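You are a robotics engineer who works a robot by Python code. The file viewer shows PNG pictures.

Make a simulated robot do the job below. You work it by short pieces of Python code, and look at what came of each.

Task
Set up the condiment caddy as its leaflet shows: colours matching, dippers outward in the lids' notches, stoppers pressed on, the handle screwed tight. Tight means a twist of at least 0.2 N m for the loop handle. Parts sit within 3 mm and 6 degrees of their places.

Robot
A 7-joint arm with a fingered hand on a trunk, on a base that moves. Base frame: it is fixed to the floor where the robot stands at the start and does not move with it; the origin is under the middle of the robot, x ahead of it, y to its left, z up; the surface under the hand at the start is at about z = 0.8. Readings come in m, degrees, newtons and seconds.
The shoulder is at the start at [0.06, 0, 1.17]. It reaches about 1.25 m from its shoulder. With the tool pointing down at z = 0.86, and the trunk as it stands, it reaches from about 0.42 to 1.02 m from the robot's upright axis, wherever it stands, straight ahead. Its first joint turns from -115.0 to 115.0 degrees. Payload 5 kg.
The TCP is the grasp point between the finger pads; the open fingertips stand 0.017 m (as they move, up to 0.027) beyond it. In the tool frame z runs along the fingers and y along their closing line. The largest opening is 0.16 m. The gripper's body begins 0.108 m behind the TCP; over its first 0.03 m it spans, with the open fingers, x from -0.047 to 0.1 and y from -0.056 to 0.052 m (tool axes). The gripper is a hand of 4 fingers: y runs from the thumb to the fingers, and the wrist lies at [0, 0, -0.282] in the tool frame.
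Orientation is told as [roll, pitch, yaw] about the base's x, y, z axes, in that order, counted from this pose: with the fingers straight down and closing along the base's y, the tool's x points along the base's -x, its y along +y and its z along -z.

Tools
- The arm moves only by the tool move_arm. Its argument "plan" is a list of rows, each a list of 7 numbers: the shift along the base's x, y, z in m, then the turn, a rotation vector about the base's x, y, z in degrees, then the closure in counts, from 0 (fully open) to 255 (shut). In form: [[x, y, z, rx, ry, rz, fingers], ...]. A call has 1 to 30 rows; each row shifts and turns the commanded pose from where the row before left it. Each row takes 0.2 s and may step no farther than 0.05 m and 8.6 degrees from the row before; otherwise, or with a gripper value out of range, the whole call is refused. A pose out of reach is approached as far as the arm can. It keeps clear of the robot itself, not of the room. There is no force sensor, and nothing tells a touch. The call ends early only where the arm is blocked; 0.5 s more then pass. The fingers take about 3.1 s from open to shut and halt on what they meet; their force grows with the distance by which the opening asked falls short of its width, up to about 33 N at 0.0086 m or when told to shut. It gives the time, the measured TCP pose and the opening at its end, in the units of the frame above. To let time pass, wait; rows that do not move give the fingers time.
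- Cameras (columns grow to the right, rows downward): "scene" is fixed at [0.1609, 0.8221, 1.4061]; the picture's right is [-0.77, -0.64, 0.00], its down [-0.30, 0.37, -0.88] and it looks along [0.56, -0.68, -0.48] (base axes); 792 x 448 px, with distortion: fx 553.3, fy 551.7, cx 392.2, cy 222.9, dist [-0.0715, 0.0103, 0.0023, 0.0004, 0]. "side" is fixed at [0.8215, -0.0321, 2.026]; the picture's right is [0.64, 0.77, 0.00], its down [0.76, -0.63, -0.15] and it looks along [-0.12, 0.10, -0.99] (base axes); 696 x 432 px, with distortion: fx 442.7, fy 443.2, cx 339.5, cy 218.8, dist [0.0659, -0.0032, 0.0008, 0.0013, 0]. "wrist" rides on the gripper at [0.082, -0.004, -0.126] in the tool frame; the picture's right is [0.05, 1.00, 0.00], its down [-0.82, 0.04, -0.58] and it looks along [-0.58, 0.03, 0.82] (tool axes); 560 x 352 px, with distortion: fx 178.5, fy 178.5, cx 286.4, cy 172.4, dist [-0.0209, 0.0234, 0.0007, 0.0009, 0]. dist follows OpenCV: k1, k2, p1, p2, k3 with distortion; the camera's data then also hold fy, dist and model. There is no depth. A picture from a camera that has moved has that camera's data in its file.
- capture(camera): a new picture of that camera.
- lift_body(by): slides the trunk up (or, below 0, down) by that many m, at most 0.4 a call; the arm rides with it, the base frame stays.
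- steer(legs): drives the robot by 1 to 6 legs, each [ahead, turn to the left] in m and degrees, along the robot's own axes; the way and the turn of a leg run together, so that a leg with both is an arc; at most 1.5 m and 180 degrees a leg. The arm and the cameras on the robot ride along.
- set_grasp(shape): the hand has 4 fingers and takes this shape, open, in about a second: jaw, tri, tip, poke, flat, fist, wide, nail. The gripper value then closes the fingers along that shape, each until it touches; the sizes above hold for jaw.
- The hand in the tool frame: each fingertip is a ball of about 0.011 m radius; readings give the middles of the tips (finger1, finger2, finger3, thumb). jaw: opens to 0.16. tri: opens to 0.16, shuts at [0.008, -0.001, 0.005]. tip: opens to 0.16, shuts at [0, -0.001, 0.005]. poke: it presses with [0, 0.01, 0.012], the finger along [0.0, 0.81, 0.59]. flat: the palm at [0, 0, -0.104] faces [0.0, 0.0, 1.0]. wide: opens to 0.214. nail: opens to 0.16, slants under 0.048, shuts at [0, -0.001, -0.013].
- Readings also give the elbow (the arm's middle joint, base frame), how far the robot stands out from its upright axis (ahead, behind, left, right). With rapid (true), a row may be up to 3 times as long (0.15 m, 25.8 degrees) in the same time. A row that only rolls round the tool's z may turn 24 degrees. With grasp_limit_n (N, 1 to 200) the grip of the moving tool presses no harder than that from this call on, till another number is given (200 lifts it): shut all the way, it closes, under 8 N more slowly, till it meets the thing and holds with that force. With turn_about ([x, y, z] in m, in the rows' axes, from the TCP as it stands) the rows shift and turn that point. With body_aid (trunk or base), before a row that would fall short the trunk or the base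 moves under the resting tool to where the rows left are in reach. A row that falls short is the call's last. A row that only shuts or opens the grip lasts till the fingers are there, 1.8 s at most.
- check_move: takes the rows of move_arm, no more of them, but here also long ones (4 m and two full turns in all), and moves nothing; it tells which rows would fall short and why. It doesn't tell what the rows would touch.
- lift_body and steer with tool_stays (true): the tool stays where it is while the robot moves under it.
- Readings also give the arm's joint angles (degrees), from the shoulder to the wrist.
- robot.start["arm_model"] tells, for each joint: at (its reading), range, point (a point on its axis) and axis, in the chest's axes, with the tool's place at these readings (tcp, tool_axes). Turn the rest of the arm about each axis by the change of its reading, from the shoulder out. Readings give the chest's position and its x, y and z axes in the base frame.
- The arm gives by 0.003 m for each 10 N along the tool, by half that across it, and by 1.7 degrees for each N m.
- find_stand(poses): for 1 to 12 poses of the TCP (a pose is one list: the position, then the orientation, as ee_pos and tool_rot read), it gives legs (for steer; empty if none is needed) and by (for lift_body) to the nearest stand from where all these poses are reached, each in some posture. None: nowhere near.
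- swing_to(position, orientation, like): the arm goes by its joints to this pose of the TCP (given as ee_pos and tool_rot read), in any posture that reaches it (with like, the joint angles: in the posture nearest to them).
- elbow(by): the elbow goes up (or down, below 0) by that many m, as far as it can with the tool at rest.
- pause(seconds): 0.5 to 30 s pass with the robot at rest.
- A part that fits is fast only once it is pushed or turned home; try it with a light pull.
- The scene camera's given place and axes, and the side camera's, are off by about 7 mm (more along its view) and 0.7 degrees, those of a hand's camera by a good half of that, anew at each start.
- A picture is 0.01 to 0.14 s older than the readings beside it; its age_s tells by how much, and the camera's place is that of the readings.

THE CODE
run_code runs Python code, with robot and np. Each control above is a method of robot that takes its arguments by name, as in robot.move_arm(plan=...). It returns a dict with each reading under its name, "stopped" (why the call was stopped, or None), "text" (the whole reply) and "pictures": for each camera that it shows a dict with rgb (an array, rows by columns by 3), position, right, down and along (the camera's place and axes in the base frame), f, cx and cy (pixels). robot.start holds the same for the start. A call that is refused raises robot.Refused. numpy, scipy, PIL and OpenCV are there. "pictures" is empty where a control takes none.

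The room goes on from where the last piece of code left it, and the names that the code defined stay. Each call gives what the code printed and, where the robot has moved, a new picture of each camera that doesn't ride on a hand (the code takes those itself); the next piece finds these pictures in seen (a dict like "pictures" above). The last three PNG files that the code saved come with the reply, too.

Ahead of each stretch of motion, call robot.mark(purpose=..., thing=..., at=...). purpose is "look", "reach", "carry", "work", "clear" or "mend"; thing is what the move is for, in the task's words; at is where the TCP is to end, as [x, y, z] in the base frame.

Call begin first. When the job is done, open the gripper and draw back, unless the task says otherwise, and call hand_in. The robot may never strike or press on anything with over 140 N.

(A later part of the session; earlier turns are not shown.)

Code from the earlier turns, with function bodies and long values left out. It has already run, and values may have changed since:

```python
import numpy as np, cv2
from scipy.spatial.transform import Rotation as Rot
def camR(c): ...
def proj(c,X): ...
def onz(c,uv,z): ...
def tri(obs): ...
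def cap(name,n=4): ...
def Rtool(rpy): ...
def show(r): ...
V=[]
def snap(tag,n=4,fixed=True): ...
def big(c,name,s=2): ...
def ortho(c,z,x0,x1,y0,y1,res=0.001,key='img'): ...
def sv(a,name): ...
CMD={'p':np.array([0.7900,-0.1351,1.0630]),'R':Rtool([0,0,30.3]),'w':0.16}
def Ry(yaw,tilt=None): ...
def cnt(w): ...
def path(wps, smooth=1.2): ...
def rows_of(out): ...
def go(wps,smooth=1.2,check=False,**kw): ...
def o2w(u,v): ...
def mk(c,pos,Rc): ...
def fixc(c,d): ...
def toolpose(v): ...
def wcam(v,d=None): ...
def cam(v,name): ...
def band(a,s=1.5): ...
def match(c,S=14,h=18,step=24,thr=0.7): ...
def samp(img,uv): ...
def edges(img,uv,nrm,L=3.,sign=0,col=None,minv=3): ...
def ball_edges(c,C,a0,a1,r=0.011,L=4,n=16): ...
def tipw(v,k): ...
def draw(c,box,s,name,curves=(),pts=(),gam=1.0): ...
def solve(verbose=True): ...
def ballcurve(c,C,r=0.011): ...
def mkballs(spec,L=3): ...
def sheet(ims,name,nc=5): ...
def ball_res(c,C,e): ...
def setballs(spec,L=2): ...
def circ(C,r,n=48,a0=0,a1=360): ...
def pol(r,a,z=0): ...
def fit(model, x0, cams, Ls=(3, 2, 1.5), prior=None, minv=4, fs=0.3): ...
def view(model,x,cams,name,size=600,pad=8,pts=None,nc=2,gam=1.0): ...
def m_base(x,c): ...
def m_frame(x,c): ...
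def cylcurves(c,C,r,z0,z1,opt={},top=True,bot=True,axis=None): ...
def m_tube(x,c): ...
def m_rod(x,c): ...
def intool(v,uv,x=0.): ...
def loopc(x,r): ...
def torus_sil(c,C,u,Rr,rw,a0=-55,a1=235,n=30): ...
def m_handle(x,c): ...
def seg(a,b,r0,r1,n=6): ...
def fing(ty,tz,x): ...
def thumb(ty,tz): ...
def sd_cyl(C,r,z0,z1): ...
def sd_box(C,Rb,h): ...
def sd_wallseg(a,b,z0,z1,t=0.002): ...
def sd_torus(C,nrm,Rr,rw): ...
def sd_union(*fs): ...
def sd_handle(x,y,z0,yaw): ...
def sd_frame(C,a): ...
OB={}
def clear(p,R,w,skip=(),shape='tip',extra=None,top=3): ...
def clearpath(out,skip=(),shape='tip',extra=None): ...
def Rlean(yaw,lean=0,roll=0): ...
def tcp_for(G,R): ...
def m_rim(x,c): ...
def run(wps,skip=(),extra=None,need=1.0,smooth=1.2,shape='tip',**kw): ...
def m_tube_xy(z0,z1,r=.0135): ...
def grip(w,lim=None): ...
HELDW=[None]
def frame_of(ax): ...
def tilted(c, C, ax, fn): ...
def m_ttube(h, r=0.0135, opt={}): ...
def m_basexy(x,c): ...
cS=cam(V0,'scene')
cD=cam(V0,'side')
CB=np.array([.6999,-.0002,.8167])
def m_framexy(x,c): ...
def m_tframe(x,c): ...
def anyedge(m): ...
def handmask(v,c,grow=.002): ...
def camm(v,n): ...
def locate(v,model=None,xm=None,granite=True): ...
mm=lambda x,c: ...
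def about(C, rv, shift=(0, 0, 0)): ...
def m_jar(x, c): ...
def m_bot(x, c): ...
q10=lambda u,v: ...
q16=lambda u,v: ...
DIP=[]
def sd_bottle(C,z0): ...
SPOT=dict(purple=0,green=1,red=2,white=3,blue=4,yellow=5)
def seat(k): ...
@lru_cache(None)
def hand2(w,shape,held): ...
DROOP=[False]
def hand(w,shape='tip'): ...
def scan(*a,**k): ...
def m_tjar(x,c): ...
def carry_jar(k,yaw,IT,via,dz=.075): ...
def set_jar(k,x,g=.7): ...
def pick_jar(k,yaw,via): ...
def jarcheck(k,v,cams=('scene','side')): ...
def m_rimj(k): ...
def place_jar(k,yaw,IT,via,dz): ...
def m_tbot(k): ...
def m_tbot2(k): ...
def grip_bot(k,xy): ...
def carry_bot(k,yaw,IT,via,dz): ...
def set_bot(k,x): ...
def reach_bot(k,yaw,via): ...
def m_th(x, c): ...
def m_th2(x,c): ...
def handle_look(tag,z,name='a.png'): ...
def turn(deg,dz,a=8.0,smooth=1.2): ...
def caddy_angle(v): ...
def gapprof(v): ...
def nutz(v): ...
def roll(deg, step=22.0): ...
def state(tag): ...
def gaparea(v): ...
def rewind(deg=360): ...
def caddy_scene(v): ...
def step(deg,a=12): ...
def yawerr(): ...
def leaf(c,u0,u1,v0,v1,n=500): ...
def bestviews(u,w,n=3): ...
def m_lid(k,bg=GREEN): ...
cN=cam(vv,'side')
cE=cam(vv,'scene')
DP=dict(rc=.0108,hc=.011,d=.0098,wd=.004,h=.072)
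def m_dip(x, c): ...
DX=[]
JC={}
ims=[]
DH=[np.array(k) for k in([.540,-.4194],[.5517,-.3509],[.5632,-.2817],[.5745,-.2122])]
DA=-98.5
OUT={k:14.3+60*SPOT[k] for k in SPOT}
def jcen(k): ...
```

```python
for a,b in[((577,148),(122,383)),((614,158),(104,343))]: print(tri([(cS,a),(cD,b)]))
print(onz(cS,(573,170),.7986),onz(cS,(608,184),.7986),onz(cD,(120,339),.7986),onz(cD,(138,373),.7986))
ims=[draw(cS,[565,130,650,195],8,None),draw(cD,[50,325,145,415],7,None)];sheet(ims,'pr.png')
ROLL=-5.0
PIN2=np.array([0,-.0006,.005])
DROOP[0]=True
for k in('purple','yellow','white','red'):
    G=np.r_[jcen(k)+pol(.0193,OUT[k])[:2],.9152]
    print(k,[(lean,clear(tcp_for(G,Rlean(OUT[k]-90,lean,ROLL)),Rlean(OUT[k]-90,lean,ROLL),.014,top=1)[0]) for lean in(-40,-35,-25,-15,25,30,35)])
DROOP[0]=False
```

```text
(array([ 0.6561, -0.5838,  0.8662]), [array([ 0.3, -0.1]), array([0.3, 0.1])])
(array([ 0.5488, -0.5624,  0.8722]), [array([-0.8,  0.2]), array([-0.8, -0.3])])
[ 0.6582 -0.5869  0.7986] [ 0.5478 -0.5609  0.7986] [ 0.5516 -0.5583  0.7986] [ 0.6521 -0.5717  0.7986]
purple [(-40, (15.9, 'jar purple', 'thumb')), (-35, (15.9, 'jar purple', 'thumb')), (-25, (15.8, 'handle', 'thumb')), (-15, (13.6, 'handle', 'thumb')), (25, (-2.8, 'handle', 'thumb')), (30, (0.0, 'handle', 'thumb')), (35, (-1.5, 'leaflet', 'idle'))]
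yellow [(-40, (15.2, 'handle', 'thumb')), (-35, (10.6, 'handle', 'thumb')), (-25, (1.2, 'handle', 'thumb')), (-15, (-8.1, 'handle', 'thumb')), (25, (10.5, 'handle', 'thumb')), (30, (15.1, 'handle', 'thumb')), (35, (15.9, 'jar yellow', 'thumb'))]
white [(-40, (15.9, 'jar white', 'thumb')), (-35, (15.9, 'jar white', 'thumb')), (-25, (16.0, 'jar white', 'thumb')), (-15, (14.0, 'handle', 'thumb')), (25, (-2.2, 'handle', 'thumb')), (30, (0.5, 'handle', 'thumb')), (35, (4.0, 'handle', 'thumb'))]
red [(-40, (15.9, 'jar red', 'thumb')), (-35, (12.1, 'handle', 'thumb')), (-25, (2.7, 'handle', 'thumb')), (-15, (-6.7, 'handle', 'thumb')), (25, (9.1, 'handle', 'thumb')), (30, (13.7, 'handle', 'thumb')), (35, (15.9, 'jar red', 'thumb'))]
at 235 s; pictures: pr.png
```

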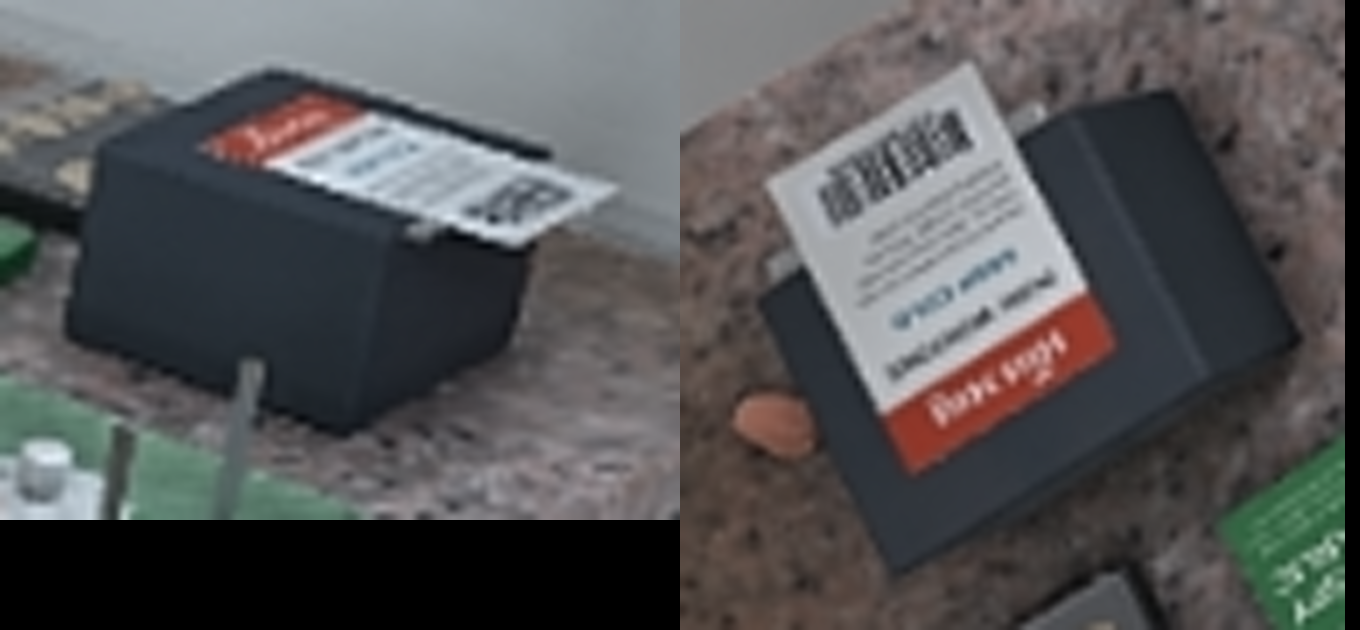

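```python
OB['printer']=sd_union(sd_box(np.array([.594,-.621,.835]),Rot.from_euler('z',-9.5,degrees=True).as_matrix(),np.array([.056,.056,.038])),sd_box(np.array([.54,-.615,.874]),Rot.from_euler('z',-9.5,degrees=True).as_matrix(),np.array([.045,.04,.004])))
DP.update(rc=.0103,hc=.011,d=.0098,wd=.0034,h=.0715)
def dipview(x,cs,name,pts=None,extra=None):
    m=m_dip if extra is None else (lambda x,c:m_dip(x,c)+extra)
    a=view(m,x,cs,None,520,10,pts,gam=.85);b=[]
    for c in cs:
        uv=proj(c,np.concatenate([p for p,o in m(x,c)]));lo=uv.min(0)-10;hi=uv.max(0)+10
        b.append(draw(c,[*lo,*hi],max(1,int(520/(hi-lo).max())),None,(),(),.85))
    sheet(a+b,name,len(cs)*2 if len(cs)<3 else 3)
def reach_dip(i,lean,via):
    Rg=Rlean(DA-90,lean,ROLL);Pg=np.r_[DH[i],.8655]-Rg@PIN2
    DROOP[0]=True;print(clear(Pg,Rg,.018,['dip%d'%i]));DROOP[0]=False
    robot.mark(purpose='reach',thing='dipper',at=Pg.tolist())
    wps=via+[dict(p=Pg+[0,0,.06],R=Rg,w=.018),dict(p=Pg+[0,0,.02],v=.02)]
    r=run(wps,need=2)
    if r is None: return
    v=snap('over dipper %d'%i);locate(v);cs=[camm(v,'wrist'),camm(v,'scene')]
    C=DH[i]-pol(.0098,DA)[:2]
    x=fit(m_dip,[*C,.803,0,0,DA],cs,Ls=(2,1.5,1.2),prior=[.002,.002,.0002,.0001,.0001,4],minv=2.5);print(x,fit.rms,'handle',x[:2]+pol(.0098,x[5])[:2],DH[i])
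    dipview(x,cs,'a.png',fit.pts);return x
p0=CMD['p'].copy()
xd=reach_dip(3,-20,[dict(p=p0+[0,0,.045],v=.025),dict(p=p0+[-.02,-.04,.06],w=.06,v=.035),dict(p=[.60,-.17,.98],R=Rlean(-180,-16,ROLL),w=.02)])
```

```text
[(20.3, 'dip2', 'mid'), (26.7, 'dip1', 'idle'), (37.5, 'rimR', 'thumb')]
16 rows; clear [(7.0, 'handle', 'mid', 0), (7.7, 'dip3', 'thumb', 15), (31.9, 'dip2', 'mid', 15), (35.5, 'dip1', 'idle', 15), (43.3, 'rod', 'mid', 0)]
{'stopped': None, 'time_s': 238.6, 'ee_pos': [0.5758, -0.2126, 0.8942], 'tool_rot': [5.4, -19.9, 169.6], 'grip_width': 0.0181, 'joint angles': [37.1, 36.9, -30.9, 124.6, 7.9, 39.3, 57.7], 'robot x, y, heading': [0.1814, 0.0515, 30.2], 'chest position': [0.1817, 0.0482, 1.1709]}
tips [[0.0299, 0.1227, -0.0124], [-0.0002, 0.0184, 0.0059], [-0.0309, 0.1208, -0.0108], [-0.0001, -0.0211, 0.0042]]
err mm [-0.4  0.   4. ] deg [-0.08 -0.01 -0.06]
view 93 over dipper 3 cam in tool [ 0.0818 -0.0029 -0.1239] [-35.3387  -0.2651  87.0611]
locate 24 granite; [ 1.  -1.1 -0.5] [ 0.02  0.   -0.02] rms 0.16 tool-cmd [-0.2 -1.5  2.7] tool-read [ 0.1 -1.5 -1.3]
[   0.5766   -0.2032    0.8022    0.        0.     -104.1056] 0.2986594131473499 handle [ 0.5742 -0.2127] [ 0.5745 -0.2122]
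at 239 s; pictures: scene, side, a.png
```

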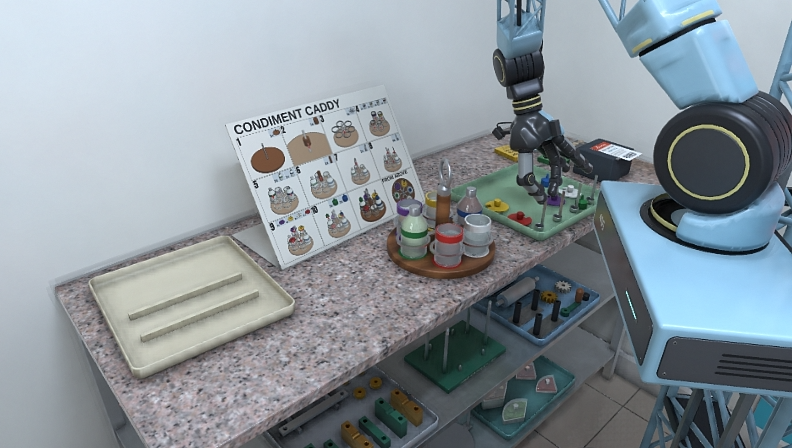

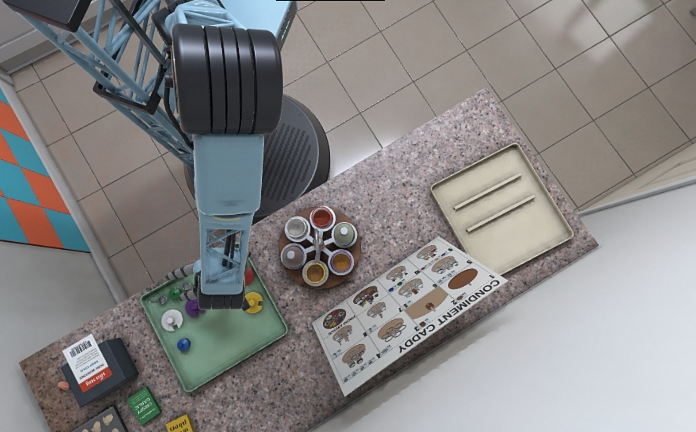

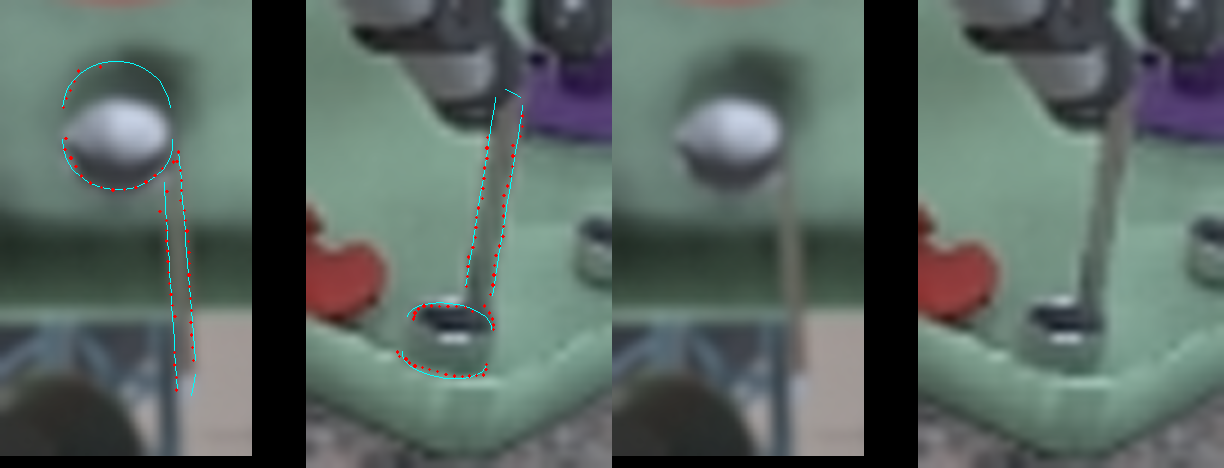

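```python
def grip_dip(i,H):
    p,R=toolpose(V[-1]);d=np.r_[H,.8655]-(p+R@PIN2);print('shift',d)
    go([dict(p=CMD['p']+d,v=.011)])
    grip(0,10);HELDW[0]=.001
    v=snap('dipper gripped');locate(v);cs=[camm(v,'wrist'),camm(v,'scene')];p,R=toolpose(v)
    C=H-pol(.0098,DA)[:2]
    x=fit(m_dip,[*C,.803,0,0,DA],cs,Ls=(2.5,2,1.5,1.2),prior=[.002,.002,.0005,.03,.03,4],minv=2.5);print(x,fit.rms)
    print('pinch point in tool',R.T@(x[:3]+frame_of(np.array([x[3],x[4],1]))@(pol(.0098,x[5],.0625))-p))
    dipview(x,cs,'a.png',fit.pts);return x
xd=grip_dip(3,np.array([.5744,-.2124]))
```

```text
shift [ 0.0002  0.0013 -0.0227]
{'stopped': None, 'time_s': 239.8, 'ee_pos': [0.5764, -0.211, 0.8705], 'tool_rot': [5.3, -20.1, 169.5], 'grip_width': 0.0185, 'joint angles': [37.9, 39.5, -29.6, 124.5, 9.3, 36.9, 57.3], 'robot x, y, heading': [0.1814, 0.0515, 30.2], 'chest position': [0.1819, 0.0484, 1.1709]}
tips [[0.0301, 0.1248, -0.0147], [-0.0009, 0.0201, 0.0068], [-0.0295, 0.1229, -0.014], [-0.0001, -0.022, 0.0045]]
err mm [0.1 0.4 3. ] deg [ 0.05  0.17 -0.19]
{'stopped': None, 'time_s': 241.5, 'ee_pos': [0.5765, -0.2111, 0.8707], 'tool_rot': [5.3, -20.0, 169.5], 'grip_width': 0.0, 'joint angles': [37.9, 39.4, -29.5, 124.5, 9.3, 36.9, 57.3], 'robot x, y, heading': [0.1814, 0.0515, 30.2], 'chest position': [0.1819, 0.0483, 1.1708]}
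tips [[0.0296, 0.1143, -0.0055], [0.0004, 0.0073, 0.0055], [-0.0298, 0.1081, -0.0012], [-0.0001, -0.0119, 0.004]]
view 94 dipper gripped cam in tool [ 0.0817 -0.0052 -0.1228] [-35.2211  -0.0143  86.9806]
locate 21 granite; [ 2.  -1.5  0.7] [0.01 0.   0.08] rms 0.19 tool-cmd [ 1.3 -0.   1.7] tool-read [ 1.1 -0.3 -1.5]
[   0.5768   -0.2009    0.8028    0.0358    0.0119 -108.1001] 0.3480361226829902
pinch point in tool [-0.0005 -0.002   0.0039]
at 242 s; pictures: scene, side, a.png
```

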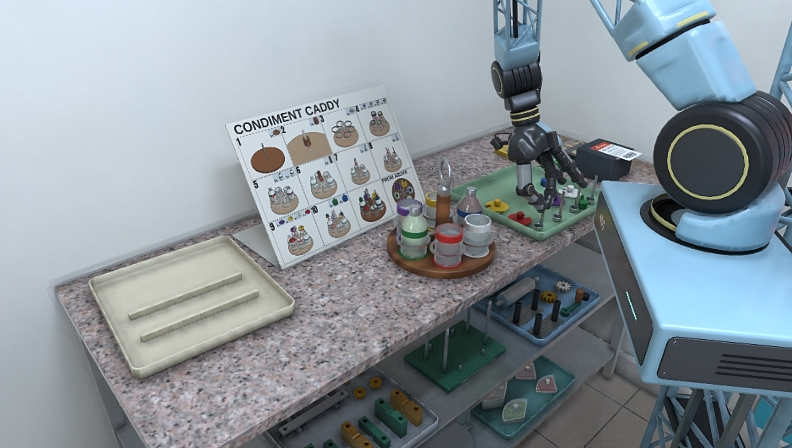

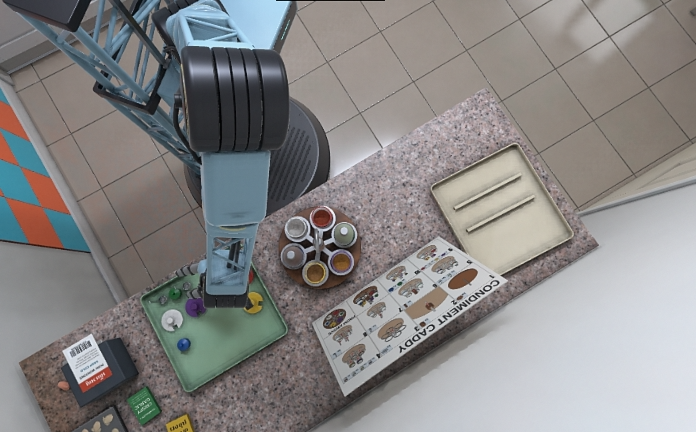

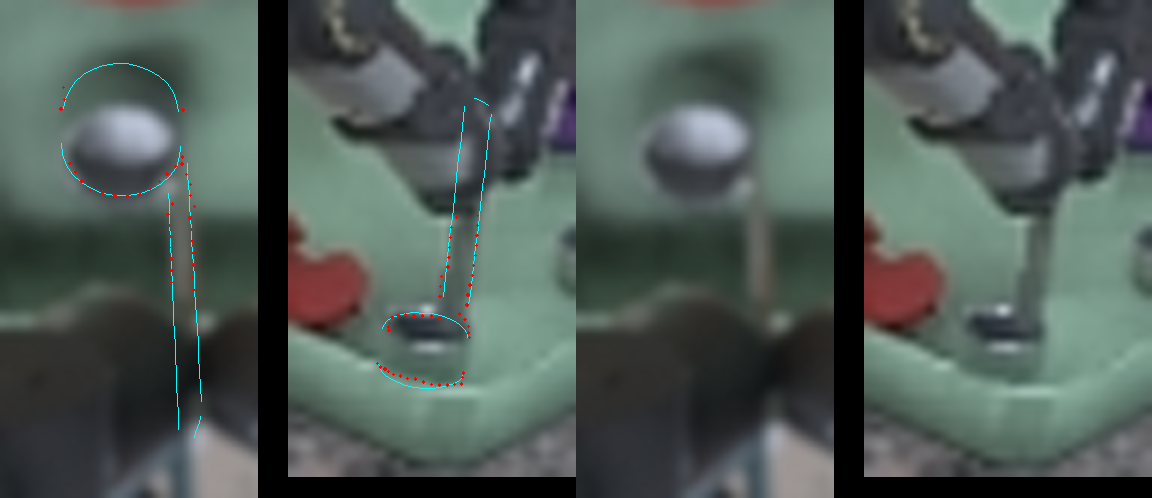

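```python
def m_dip(x,c): # cup bottom centre xyz, tx,ty, direction, blur wrist, blur scene
    rc,hc,d,wd,h=DP.values();u=pol(1,x[5]);w=pol(1,x[5]+90);ez=np.array([0,0,1.]);bl=0 if len(x)<7 else x[6 if c['img'].shape[1]==560 else 7]
    def fn(cl):
        a=np.degrees(np.arctan2(*cl['position'][1::-1]));Z={'ref':np.array([0,0,hc/2])}
        out=[(circ([0,0,hc],rc,18,a+85,a+275),Z),(circ([0,0,.002],rc-.0007,14,a-75,a+75),Z)]
        s=.001*np.sign(u@(cl['position']-u*d));side=np.cross(ez,cl['position']-u*d);side/=np.linalg.norm(side)
        for sg in(1,-1):
            s2=s*np.sign(sg*w@(cl['position']-u*d));e=u*(d-s2)+sg*w*wd;e=e+side*bl*np.sign(side@(e-u*d))
            out.append((np.linspace(e+ez*(hc+.006),e+ez*(h-.002),20),{'ref':u*d+ez*.04}))
        return out
    return tilted(c,x[:3],np.array([x[3],x[4],1]),fn)
def fit_dip(x0,cs,sp=.002,sz=.001,st=.04,sa=3,Ls=(2.5,2,1.5,1.2)):
    return fit(m_dip,[*x0[:6],.0004,.0002],cs,Ls=Ls,prior=[sp,sp,sz,st,st,sa,.001,.001],minv=2.5)
def handle_at(x,h): return x[:3]+frame_of(np.array([x[3],x[4],1]))@pol(.0098,x[5],h)
def jar_fit(k,cs):
    x=fit(m_rimj(k),[*jcen(k),.887,.0268,.0225,.0142],cs,Ls=(2,1.5,1.2),prior=[.003,.003,.0005,.0005,.0005,.0005]);print('jar',x[:3],round(fit.rms,2),'vs',jcen(k));return x
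def carry_dip(i,k,lean,IT,via,dz=.085):
    ob=OB.pop('dip%d'%i);R_=CMD['R']
    held=np.array([[*(IT+R_.T@(np.array([0,0,-.057])-pol(.0098,DA))),.0115]]+[[*(IT+R_.T@np.array([0,0,-z])),.004] for z in(.02,.035,.05)])
    Rp=Rlean(OUT[k]-90,lean,ROLL);Pp=np.r_[jcen(k)+pol(.0193,OUT[k])[:2],.895+.0625]-Rp@IT
    robot.mark(purpose='carry',thing='dipper',at=(Pp+[0,0,-.042]).tolist())
    p0=CMD['p'].copy()
    r=run([dict(p=p0+[0,0,.02],v=.012),dict(p=p0+[0,0,dz],v=.035)]+via(Pp,Rp)+[dict(p=Pp+[0,0,.03],R=Rp),dict(p=Pp,v=.018)],extra=held,skip=['floor'],need=2)
    if r is None: OB['dip%d'%i]=ob;return
    v=snap('dipper over '+k);locate(v);cs=[camm(v,'wrist'),camm(v,'scene')];p,R=toolpose(v)
    G=p+R@IT;x0=[*(G-pol(.0098,OUT[k],.0625)),0,0,OUT[k]]
    x=fit_dip(x0,cs);pp=fit.pts;print(x,fit.rms,'expected',np.array(x0[:3]))
    xj=jar_fit(k,cs)
    Q=Rot.from_euler('z',-OUT[k],degrees=True).as_matrix()
    print('radial,tangential: cup',Q@(x[:3]-xj[:3]),'pinch',Q@(handle_at(x,.0625)-xj[:3]),'tilt',Q@[x[3],x[4],0])
    dipview(x,cs,'a.png',pp,[(circ(xj[:3],.0229),{})]);return x,xj
IT=np.array([-.0003,-.002,.0045])
o=carry_dip(3,'purple',-20,IT,lambda Pp,Rp:[dict(p=[.70,-.19,1.01],R=Rlean(-150,-20,ROLL)),dict(p=[.80,-.08,1.01],R=Rlean(-100,-20,ROLL))])
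```

```text
21 rows; clear [(2.8, 'jar purple', 'held', 20), (14.3, 'lid red', 'held', 0), (19.2, 'dip2', 'idle', 0), (20.0, 'rimR', 'held', 0), (22.4, 'handle', 'thumb', 20)]
{'stopped': None, 'time_s': 246.2, 'ee_pos': [0.7918, 0.0242, 0.9653], 'tool_rot': [5.2, -19.8, -77.4], 'grip_width': 0.0, 'joint angles': [13.2, 25.1, -15.6, 125.7, -30.4, 24.4, 17.2], 'robot x, y, heading': [0.1814, 0.0515, 30.2], 'chest position': [0.1819, 0.0485, 1.171]}
tips [[0.0299, 0.095, 0.0057], [0.0004, 0.0073, 0.0055], [-0.0296, 0.0943, 0.0029], [0.0004, -0.0119, 0.0029]]
err mm [ 0.8 -0.2  3.5] deg [0.09 0.14 0.08]
view 95 dipper over purple cam in tool [ 0.0834 -0.0059 -0.1249] [-35.3647  -0.0379  87.012 ]
locate 17 granite; [ 2.   0.5 -0.5] [-0.02 -0.1   0.1 ] rms 0.12 tool-cmd [0.6 0.8 2.5] tool-read [-0.2  1.  -1.1]
[ 0.7816  0.0202  0.895   0.0468  0.0023 35.7905 -0.0017 -0.0012] 0.2001474557221927 expected [0.781  0.0206 0.8975]
jar [0.7719 0.0165 0.8869] 0.16 vs [0.7712 0.0175]
radial,tangential: cup [0.0103 0.0012 0.0082] pinch [0.0223 0.0042 0.0702] tilt [ 0.0459 -0.0093  0.    ]
at 246 s; pictures: scene, side, a.png
```

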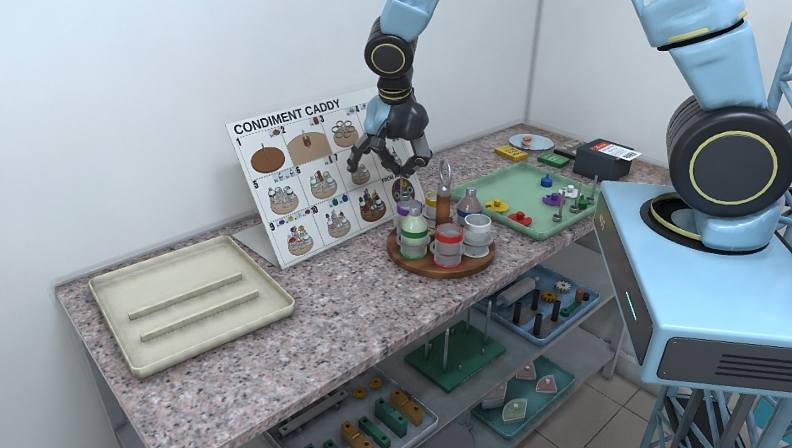

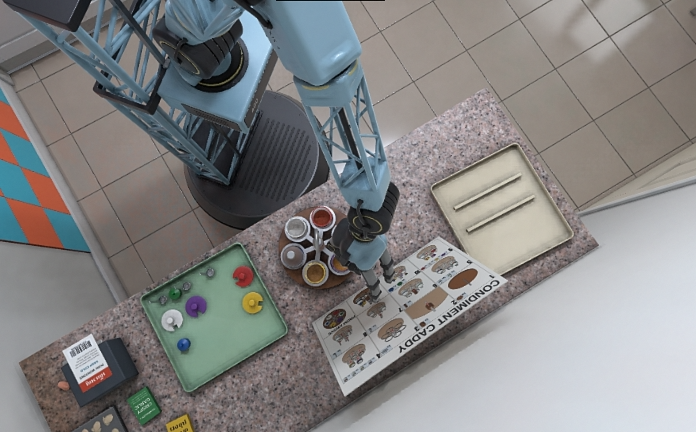

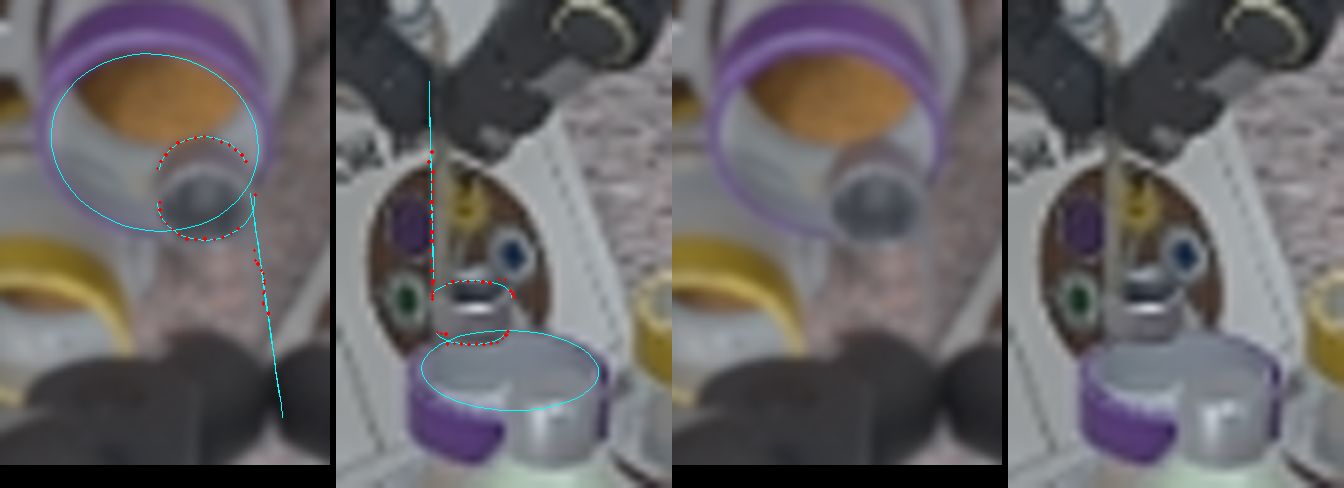

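```python
def m_cup(x,c): return m_dip([x[0],x[1],x[2],0,0,0],c)[:2]
def lower_dip(k,cup,jar,dz=None):
    tgt=(jar[:2]*.6+seat(k)[:2]*.4)+pol(.0193-.0098,OUT[k])[:2];d=np.r_[tgt-cup[:2],0];dz=.8530-cup[2] if dz is None else dz;print('shift',d,dz)
    p1=CMD['p']+d
    go([dict(p=p1+[0,0,-.006],v=.006),dict(p=p1+[0,0,dz+.007],v=.012),dict(p=p1+[0,0,dz],v=.005)])
def look_dip(k,tag,name):
    v=snap(tag);locate(v);cs=[camm(v,'wrist'),camm(v,'scene')];p,R=toolpose(v)
    x0=np.r_[jcen(k)+pol(.0095,OUT[k])[:2],.8527,0,0,OUT[k]];print('pinch',p+R@IT,'nominal',handle_at(x0,.0625))
    dipview(x0,cs,name,None,[(circ([*jcen(k),.887],.0229),{})]);return v
x,xj=o;lower_dip('purple',np.r_[x[:2],.896],xj)
v=look_dip('purple','dipper down','a.png')
```

```text
shift [-0.0011 -0.0008  0.    ] -0.04300000000000004
{'stopped': None, 'time_s': 247.9, 'ee_pos': [0.7896, 0.0222, 0.9213], 'tool_rot': [5.3, -19.8, -77.5], 'grip_width': 0.0, 'joint angles': [11.6, 30.2, -17.8, 126.3, -31.9, 18.9, 20.2], 'robot x, y, heading': [0.1814, 0.0515, 30.2], 'chest position': [0.1818, 0.0485, 1.1709]}
tips [[0.0299, 0.095, 0.0057], [0.0004, 0.0073, 0.0055], [-0.0296, 0.0943, 0.0029], [0.0004, -0.0119, 0.0029]]
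err mm [-0.3 -1.4  2.5] deg [0.11 0.04 0.01]
view 96 dipper down cam in tool [ 0.0838 -0.0047 -0.1248] [-35.2571   0.0472  86.9201]
locate 22 granite; [ 1.3 -0.6 -0.3] [-0.05 -0.03  0.  ] rms 0.13 tool-cmd [ 0.2 -0.7  1.3] tool-read [ 0.5  0.8 -1.2]
pinch [0.7889 0.0208 0.9158] nominal [0.7899 0.0222 0.9152]
at 248 s; pictures: scene, side, a.png
```

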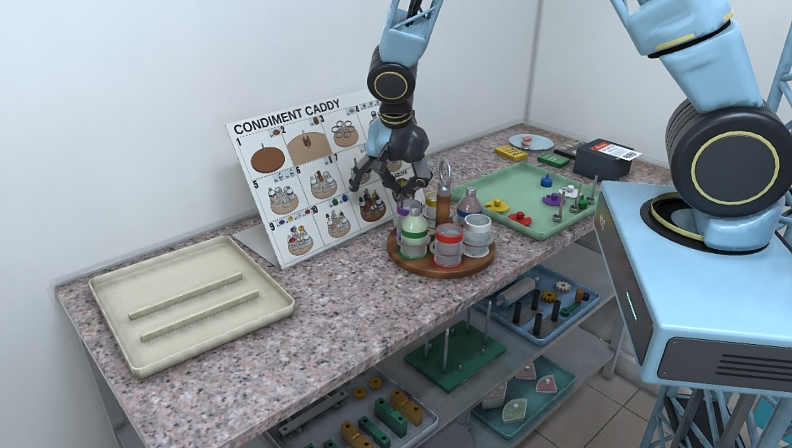

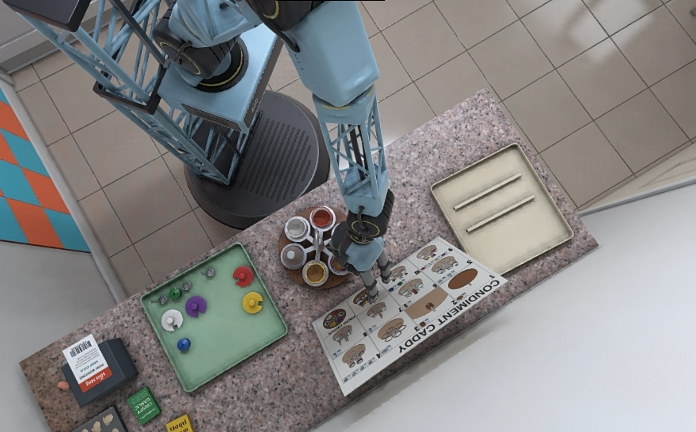

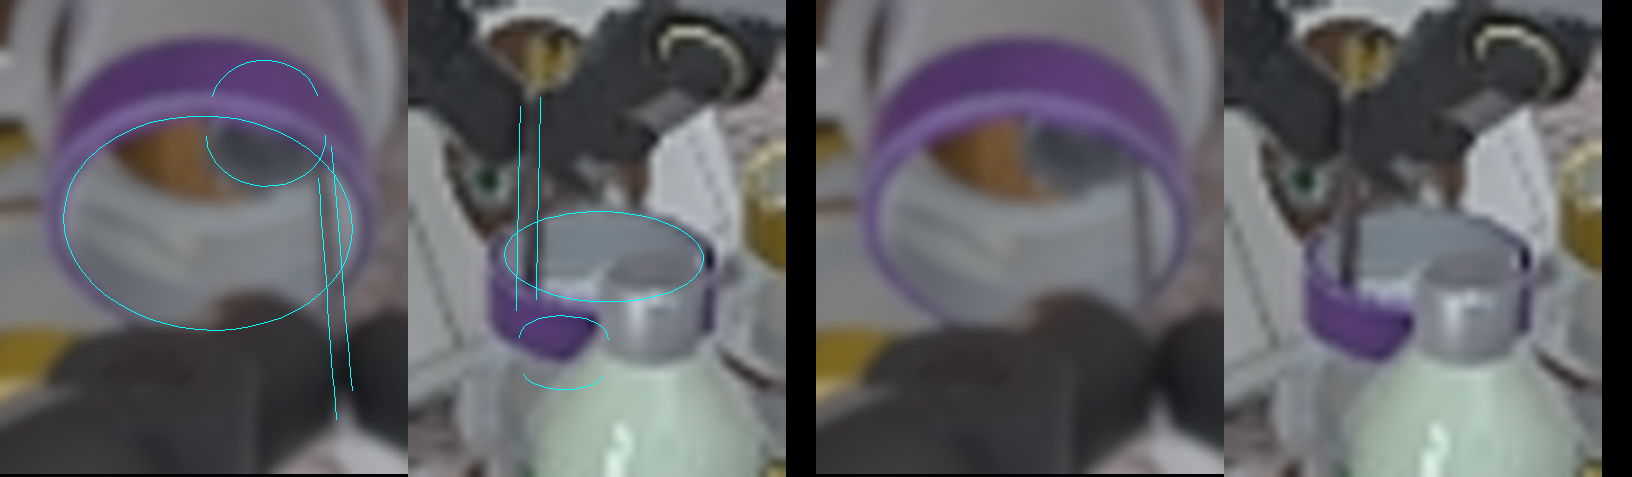

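```python
import inspect
robot.mark(purpose='clear',thing='dipper',at=(CMD['p']+[0.001,0.001,.06]).tolist())
go([dict(p=CMD['p']+[.0007,.0008,-.0004],v=.005)])
grip(.016);HELDW[0]=None
v=look_dip('purple','dipper purple released','a.png')
```

```text
{'stopped': None, 'time_s': 248.6, 'ee_pos': [0.791, 0.0237, 0.9215], 'tool_rot': [5.3, -19.8, -77.5], 'grip_width': 0.0, 'joint angles': [11.4, 30.2, -17.8, 126.3, -31.8, 18.9, 20.3], 'robot x, y, heading': [0.1814, 0.0515, 30.2], 'chest position': [0.1818, 0.0486, 1.1709]}
tips [[0.0299, 0.095, 0.0057], [0.0004, 0.0073, 0.0055], [-0.0296, 0.0943, 0.0029], [0.0004, -0.0119, 0.0029]]
err mm [ 0.4 -0.7  3.1] deg [0.11 0.04 0.01]
{'stopped': None, 'time_s': 250.0, 'ee_pos': [0.791, 0.0236, 0.9215], 'tool_rot': [5.3, -19.8, -77.5], 'grip_width': 0.0166, 'joint angles': [11.4, 30.2, -17.8, 126.3, -31.9, 18.9, 20.3], 'robot x, y, heading': [0.1814, 0.0515, 30.2], 'chest position': [0.1818, 0.0485, 1.1709]}
tips [[0.0301, 0.1227, -0.0136], [-0.0004, 0.018, 0.0059], [-0.0308, 0.1234, -0.0127], [-0.0002, -0.0214, 0.0044]]
view 97 dipper purple released cam in tool [ 0.0832 -0.0051 -0.1244] [-35.2465   0.0359  87.0494]
locate 21 granite; [ 0.6  0.2 -0.2] [-0.05 -0.01  0.14] rms 0.15 tool-cmd [-0.2 -0.1  1.7] tool-read [-0.6  0.7 -1.4]
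pinch [0.7893 0.0221 0.9158] nominal [0.7899 0.0222 0.9152]
at 250 s; pictures: scene, side, a.png
```

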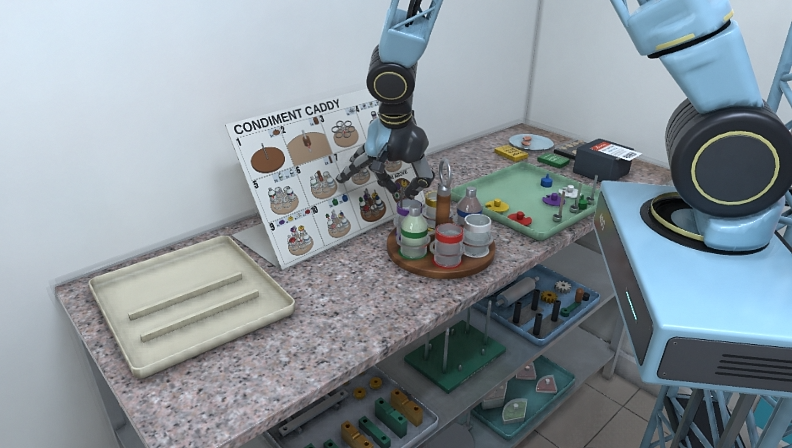

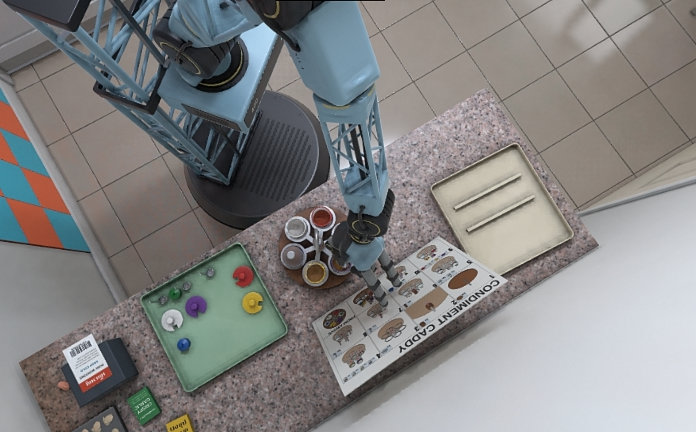

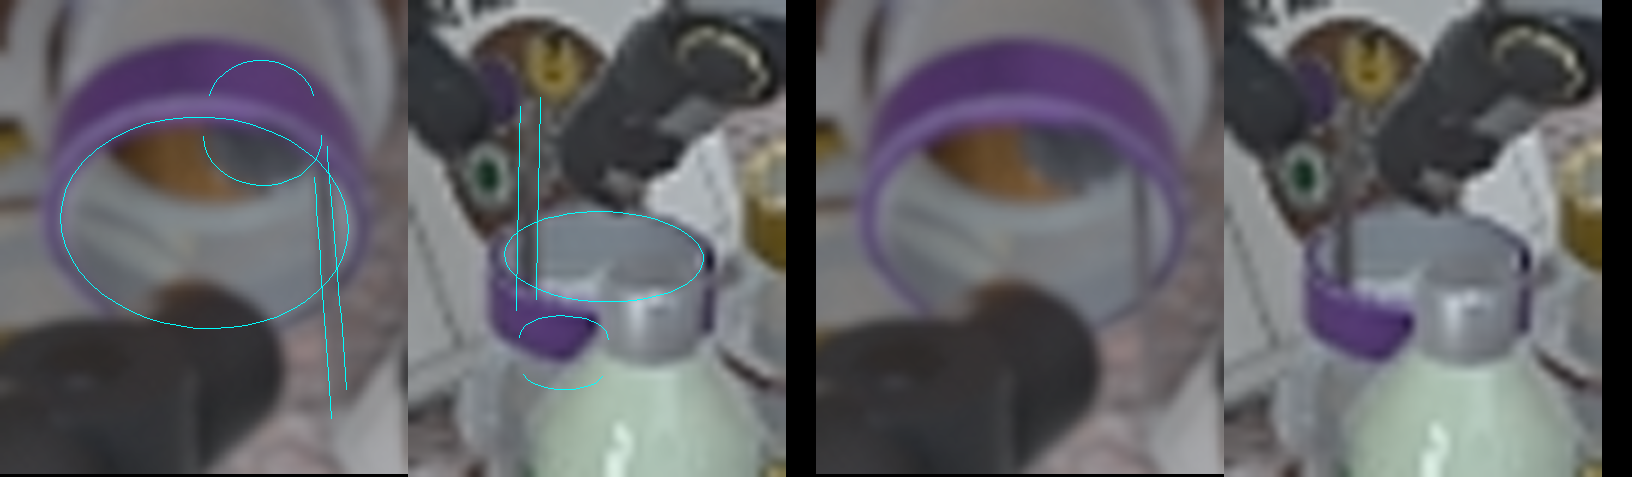

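```python
def addip(k):
    h=jcen(k)+pol(.0193,OUT[k])[:2];OB['dip '+k]=sd_cyl(h,.004,.85,.925)
addip('purple')
p0=CMD['p'].copy()
Rg=Rlean(DA-90,-20,ROLL);Pg=np.r_[DH[2],.8655]-Rg@PIN2
via=[dict(p=p0+[0,0,.025],v=.015),dict(p=p0+[0.01,-.005,.075],v=.035),dict(p=[.79,-.11,1.02],R=Rlean(-105,-20,ROLL)),dict(p=[.68,-.24,1.0],R=Rlean(-150,-20,ROLL),w=.018)]
wps=via+[dict(p=Pg+[0,0,.06],R=Rg,w=.018),dict(p=Pg+[0,0,.02],v=.02)]
out=path(wps);print(len(out),clearpath(out,(),'tip',None))
go(wps,check=True);
DROOP[0]=True;print(clear(Pg,Rg,.018,['dip2']));DROOP[0]=False
```

```text
21 [(3.1, 'dip purple', 'thumb', 1), (7.7, 'dip2', 'thumb', 20), (15.3, 'handle', 'thumb', 0), (16.4, 'jar purple', 'thumb', 0), (18.6, 'leaflet', 'idle', 0)]
21 rows every row is in reach
fingertips at the last pose, as now bent (base frame): [[0.579, -0.407, 0.906], [0.56, -0.3, 0.889], [0.524, -0.398, 0.926], [0.566, -0.262, 0.888]]
[(20.1, 'dip1', 'mid'), (22.5, 'stopper green', 'idle'), (26.0, 'dip0', 'idle')]
at 250 s; pictures: scene, side
```

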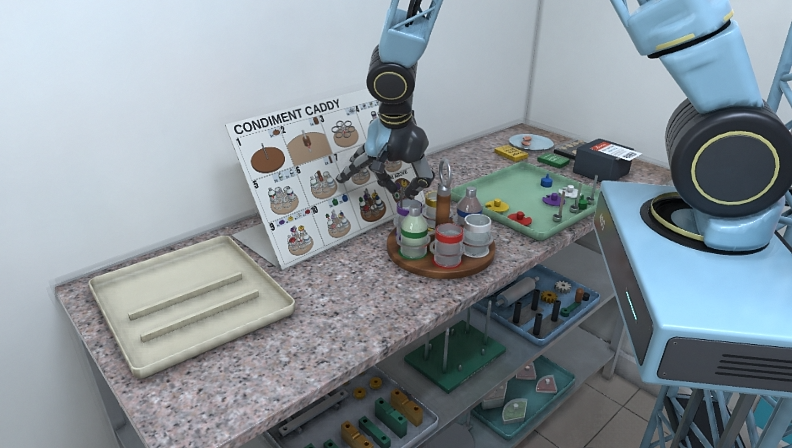

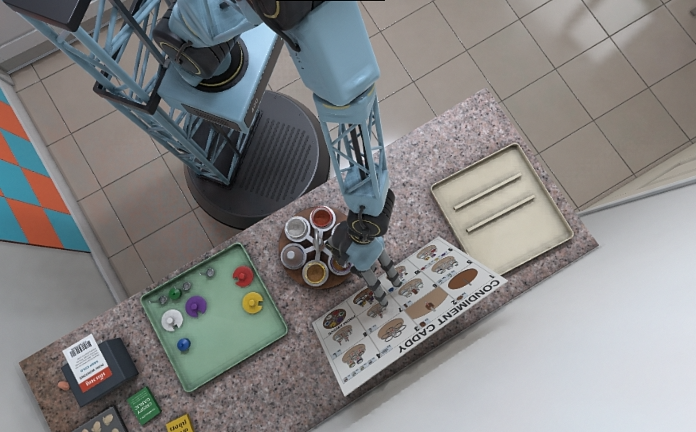

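```python
x=reach_dip(2,-20,via)
```

```text
[(20.1, 'dip1', 'mid'), (22.5, 'stopper green', 'idle'), (26.0, 'dip0', 'idle')]
21 rows; clear [(3.1, 'dip purple', 'thumb', 1), (7.7, 'dip2', 'thumb', 20), (15.3, 'handle', 'thumb', 0), (16.4, 'jar purple', 'thumb', 0), (18.6, 'leaflet', 'idle', 0)]
{'stopped': None, 'time_s': 254.7, 'ee_pos': [0.5631, -0.2822, 0.8924], 'tool_rot': [5.2, -19.9, 169.9], 'grip_width': 0.0182, 'joint angles': [43.7, 39.4, -31.7, 120.2, 7.4, 39.9, 51.4], 'robot x, y, heading': [0.1814, 0.0515, 30.2], 'chest position': [0.1815, 0.0488, 1.1711]}
tips [[0.03, 0.1236, -0.0149], [-0.0008, 0.0189, 0.0069], [-0.0308, 0.1234, -0.0127], [-0.0003, -0.0221, 0.004]]
err mm [-1.8 -0.1  2.2] deg [ 0.11 -0.04  0.18]
view 98 over dipper 2 cam in tool [ 0.0815 -0.0042 -0.1229] [-35.3039   0.0116  87.0364]
locate 33 granite; [ 2.1 -0.5 -0.2] [0.1  0.03 0.01] rms 0.16 tool-cmd [-1.1 -0.3  0.2] tool-read [ 0.7 -0.2 -2. ]
[   0.5647   -0.272     0.8012    0.       -0.     -102.5944] 0.29567460142348445 handle [ 0.5626 -0.2816] [ 0.5632 -0.2817]
at 255 s; pictures: scene, side, a.png
```

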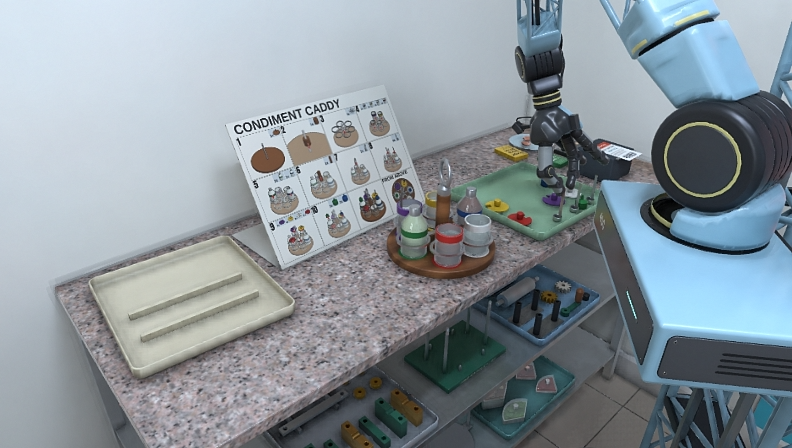

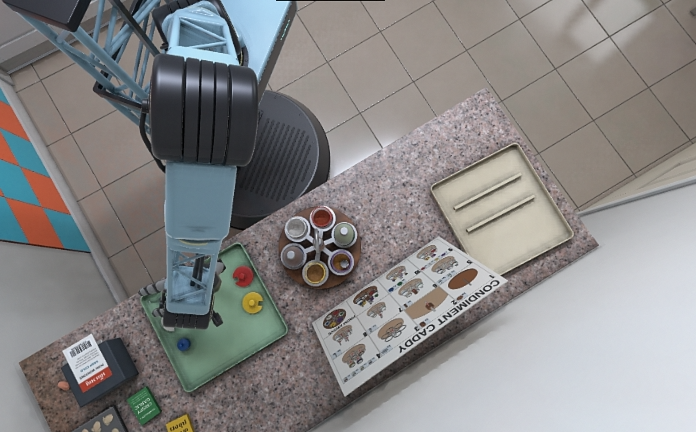

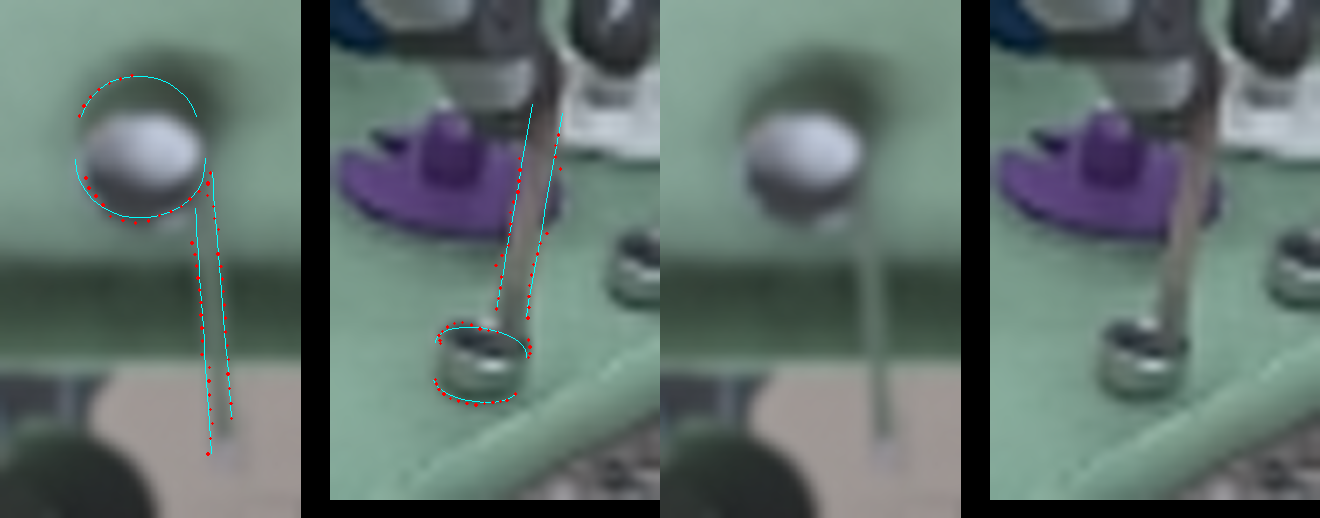

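```python
H=np.array([.5628,-.2816])
x=grip_dip(2,H)
```

```text
shift [ 0.0007  0.0004 -0.0202]
{'stopped': None, 'time_s': 255.9, 'ee_pos': [0.5648, -0.2828, 0.872], 'tool_rot': [5.2, -19.9, 170.0], 'grip_width': 0.0182, 'joint angles': [44.4, 41.5, -30.6, 119.8, 8.5, 38.2, 51.1], 'robot x, y, heading': [0.1814, 0.0515, 30.2], 'chest position': [0.1817, 0.0486, 1.171]}
tips [[0.03, 0.1236, -0.0149], [-0.0008, 0.0189, 0.0069], [-0.0308, 0.1234, -0.0127], [-0.0003, -0.0221, 0.004]]
err mm [-0.8 -1.   2. ] deg [ 0.11 -0.04  0.28]
{'stopped': None, 'time_s': 257.2, 'ee_pos': [0.5648, -0.2827, 0.8724], 'tool_rot': [5.2, -19.9, 170.0], 'grip_width': 0.0002, 'joint angles': [44.4, 41.5, -30.7, 119.8, 8.5, 38.1, 51.1], 'robot x, y, heading': [0.1814, 0.0515, 30.2], 'chest position': [0.1816, 0.0488, 1.171]}
tips [[0.0294, 0.123, -0.013], [0.0001, 0.008, 0.0059], [-0.0297, 0.1202, -0.0112], [-0.0001, -0.013, 0.0042]]
view 99 dipper gripped cam in tool [ 0.0816 -0.0055 -0.1248] [-35.204   -0.0258  87.0756]
locate 30 granite; [ 1.  -1.6 -1.2] [0.03 0.02 0.  ] rms 0.17 tool-cmd [ 0.  -0.9  0.8] tool-read [ 0.8  0.1 -1.6]
[   0.5646   -0.2715    0.801     0.009     0.0002 -104.1926] 0.26589123049776686
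pinch point in tool [-0.0005 -0.0019  0.0078]
at 257 s; pictures: scene, side, a.png
```

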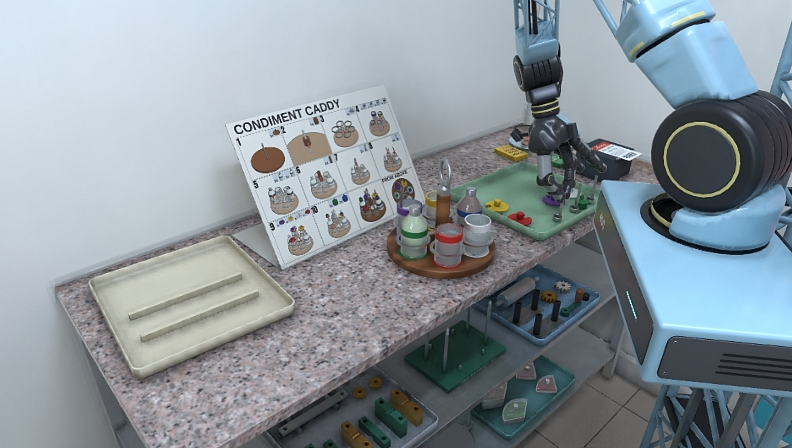

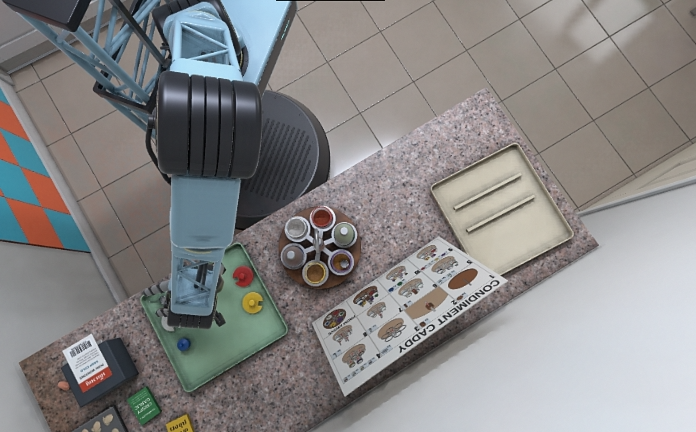

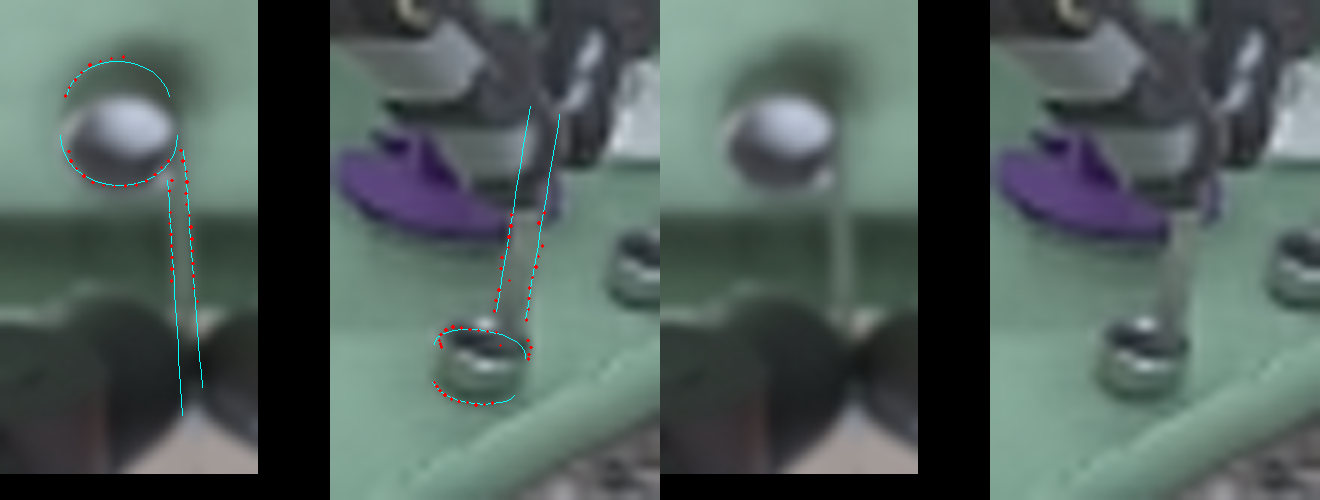

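```python
for i,v in enumerate(V):
    if i>=70: print(i,v.get('tag'),np.round(toolpose(v)[0],3) if 'wrist' in v.get('pictures',v) or True else '')
print(V[-1].keys());print(DH,DP)
```

```text
70 turn [ 0.7   -0.001  0.979]
71 turn [ 0.699 -0.001  0.979]
72 turn [ 0.7   -0.     0.978]
73 turn [ 0.699 -0.     0.978]
74 turn [ 0.699 -0.     0.979]
75 turn [0.699 0.    0.978]
76 turn [0.699 0.002 0.98 ]
77 turn [0.7   0.001 0.979]
78 turn [0.7   0.002 0.979]
79 turn [0.7   0.001 0.979]
80 h [ 0.701 -0.     0.979]
81 turn [0.7   0.002 0.979]
82 turn [0.699 0.    0.979]
83 turn [0.7   0.001 0.978]
84 turn [0.7   0.    0.979]
85 turn [0.701 0.    0.981]
86 h [ 0.7   -0.001  0.98 ]
87 turn [0.699 0.    0.979]
88 h [ 0.7   -0.     0.979]
89 back [0.7   0.001 0.98 ]
90 turn [0.699 0.    0.978]
91 h [ 0.701 -0.     0.977]
92 handle done [ 0.7   -0.001  0.978]
93 over dipper 3 [ 0.576 -0.214  0.893]
94 dipper gripped [ 0.578 -0.211  0.869]
95 dipper over purple [0.792 0.025 0.964]
96 dipper down [0.79  0.023 0.92 ]
97 dipper purple released [0.79  0.024 0.92 ]
98 over dipper 2 [ 0.564 -0.282  0.89 ]
99 dipper gripped [ 0.566 -0.283  0.871]
dict_keys(['tag', 'p', 'rpy', 'R', 'tips', 'w', 'q', 'wrist', 'scene', 'side', 'd'])
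[array([ 0.54  , -0.4194]), array([ 0.5517, -0.3509]), array([ 0.5632, -0.2817]), array([ 0.5745, -0.2122])] {'rc': 0.0103, 'hc': 0.011, 'd': 0.0098, 'wd': 0.0034, 'h': 0.0715}
at 257 s; pictures: none, as the robot has not moved
```

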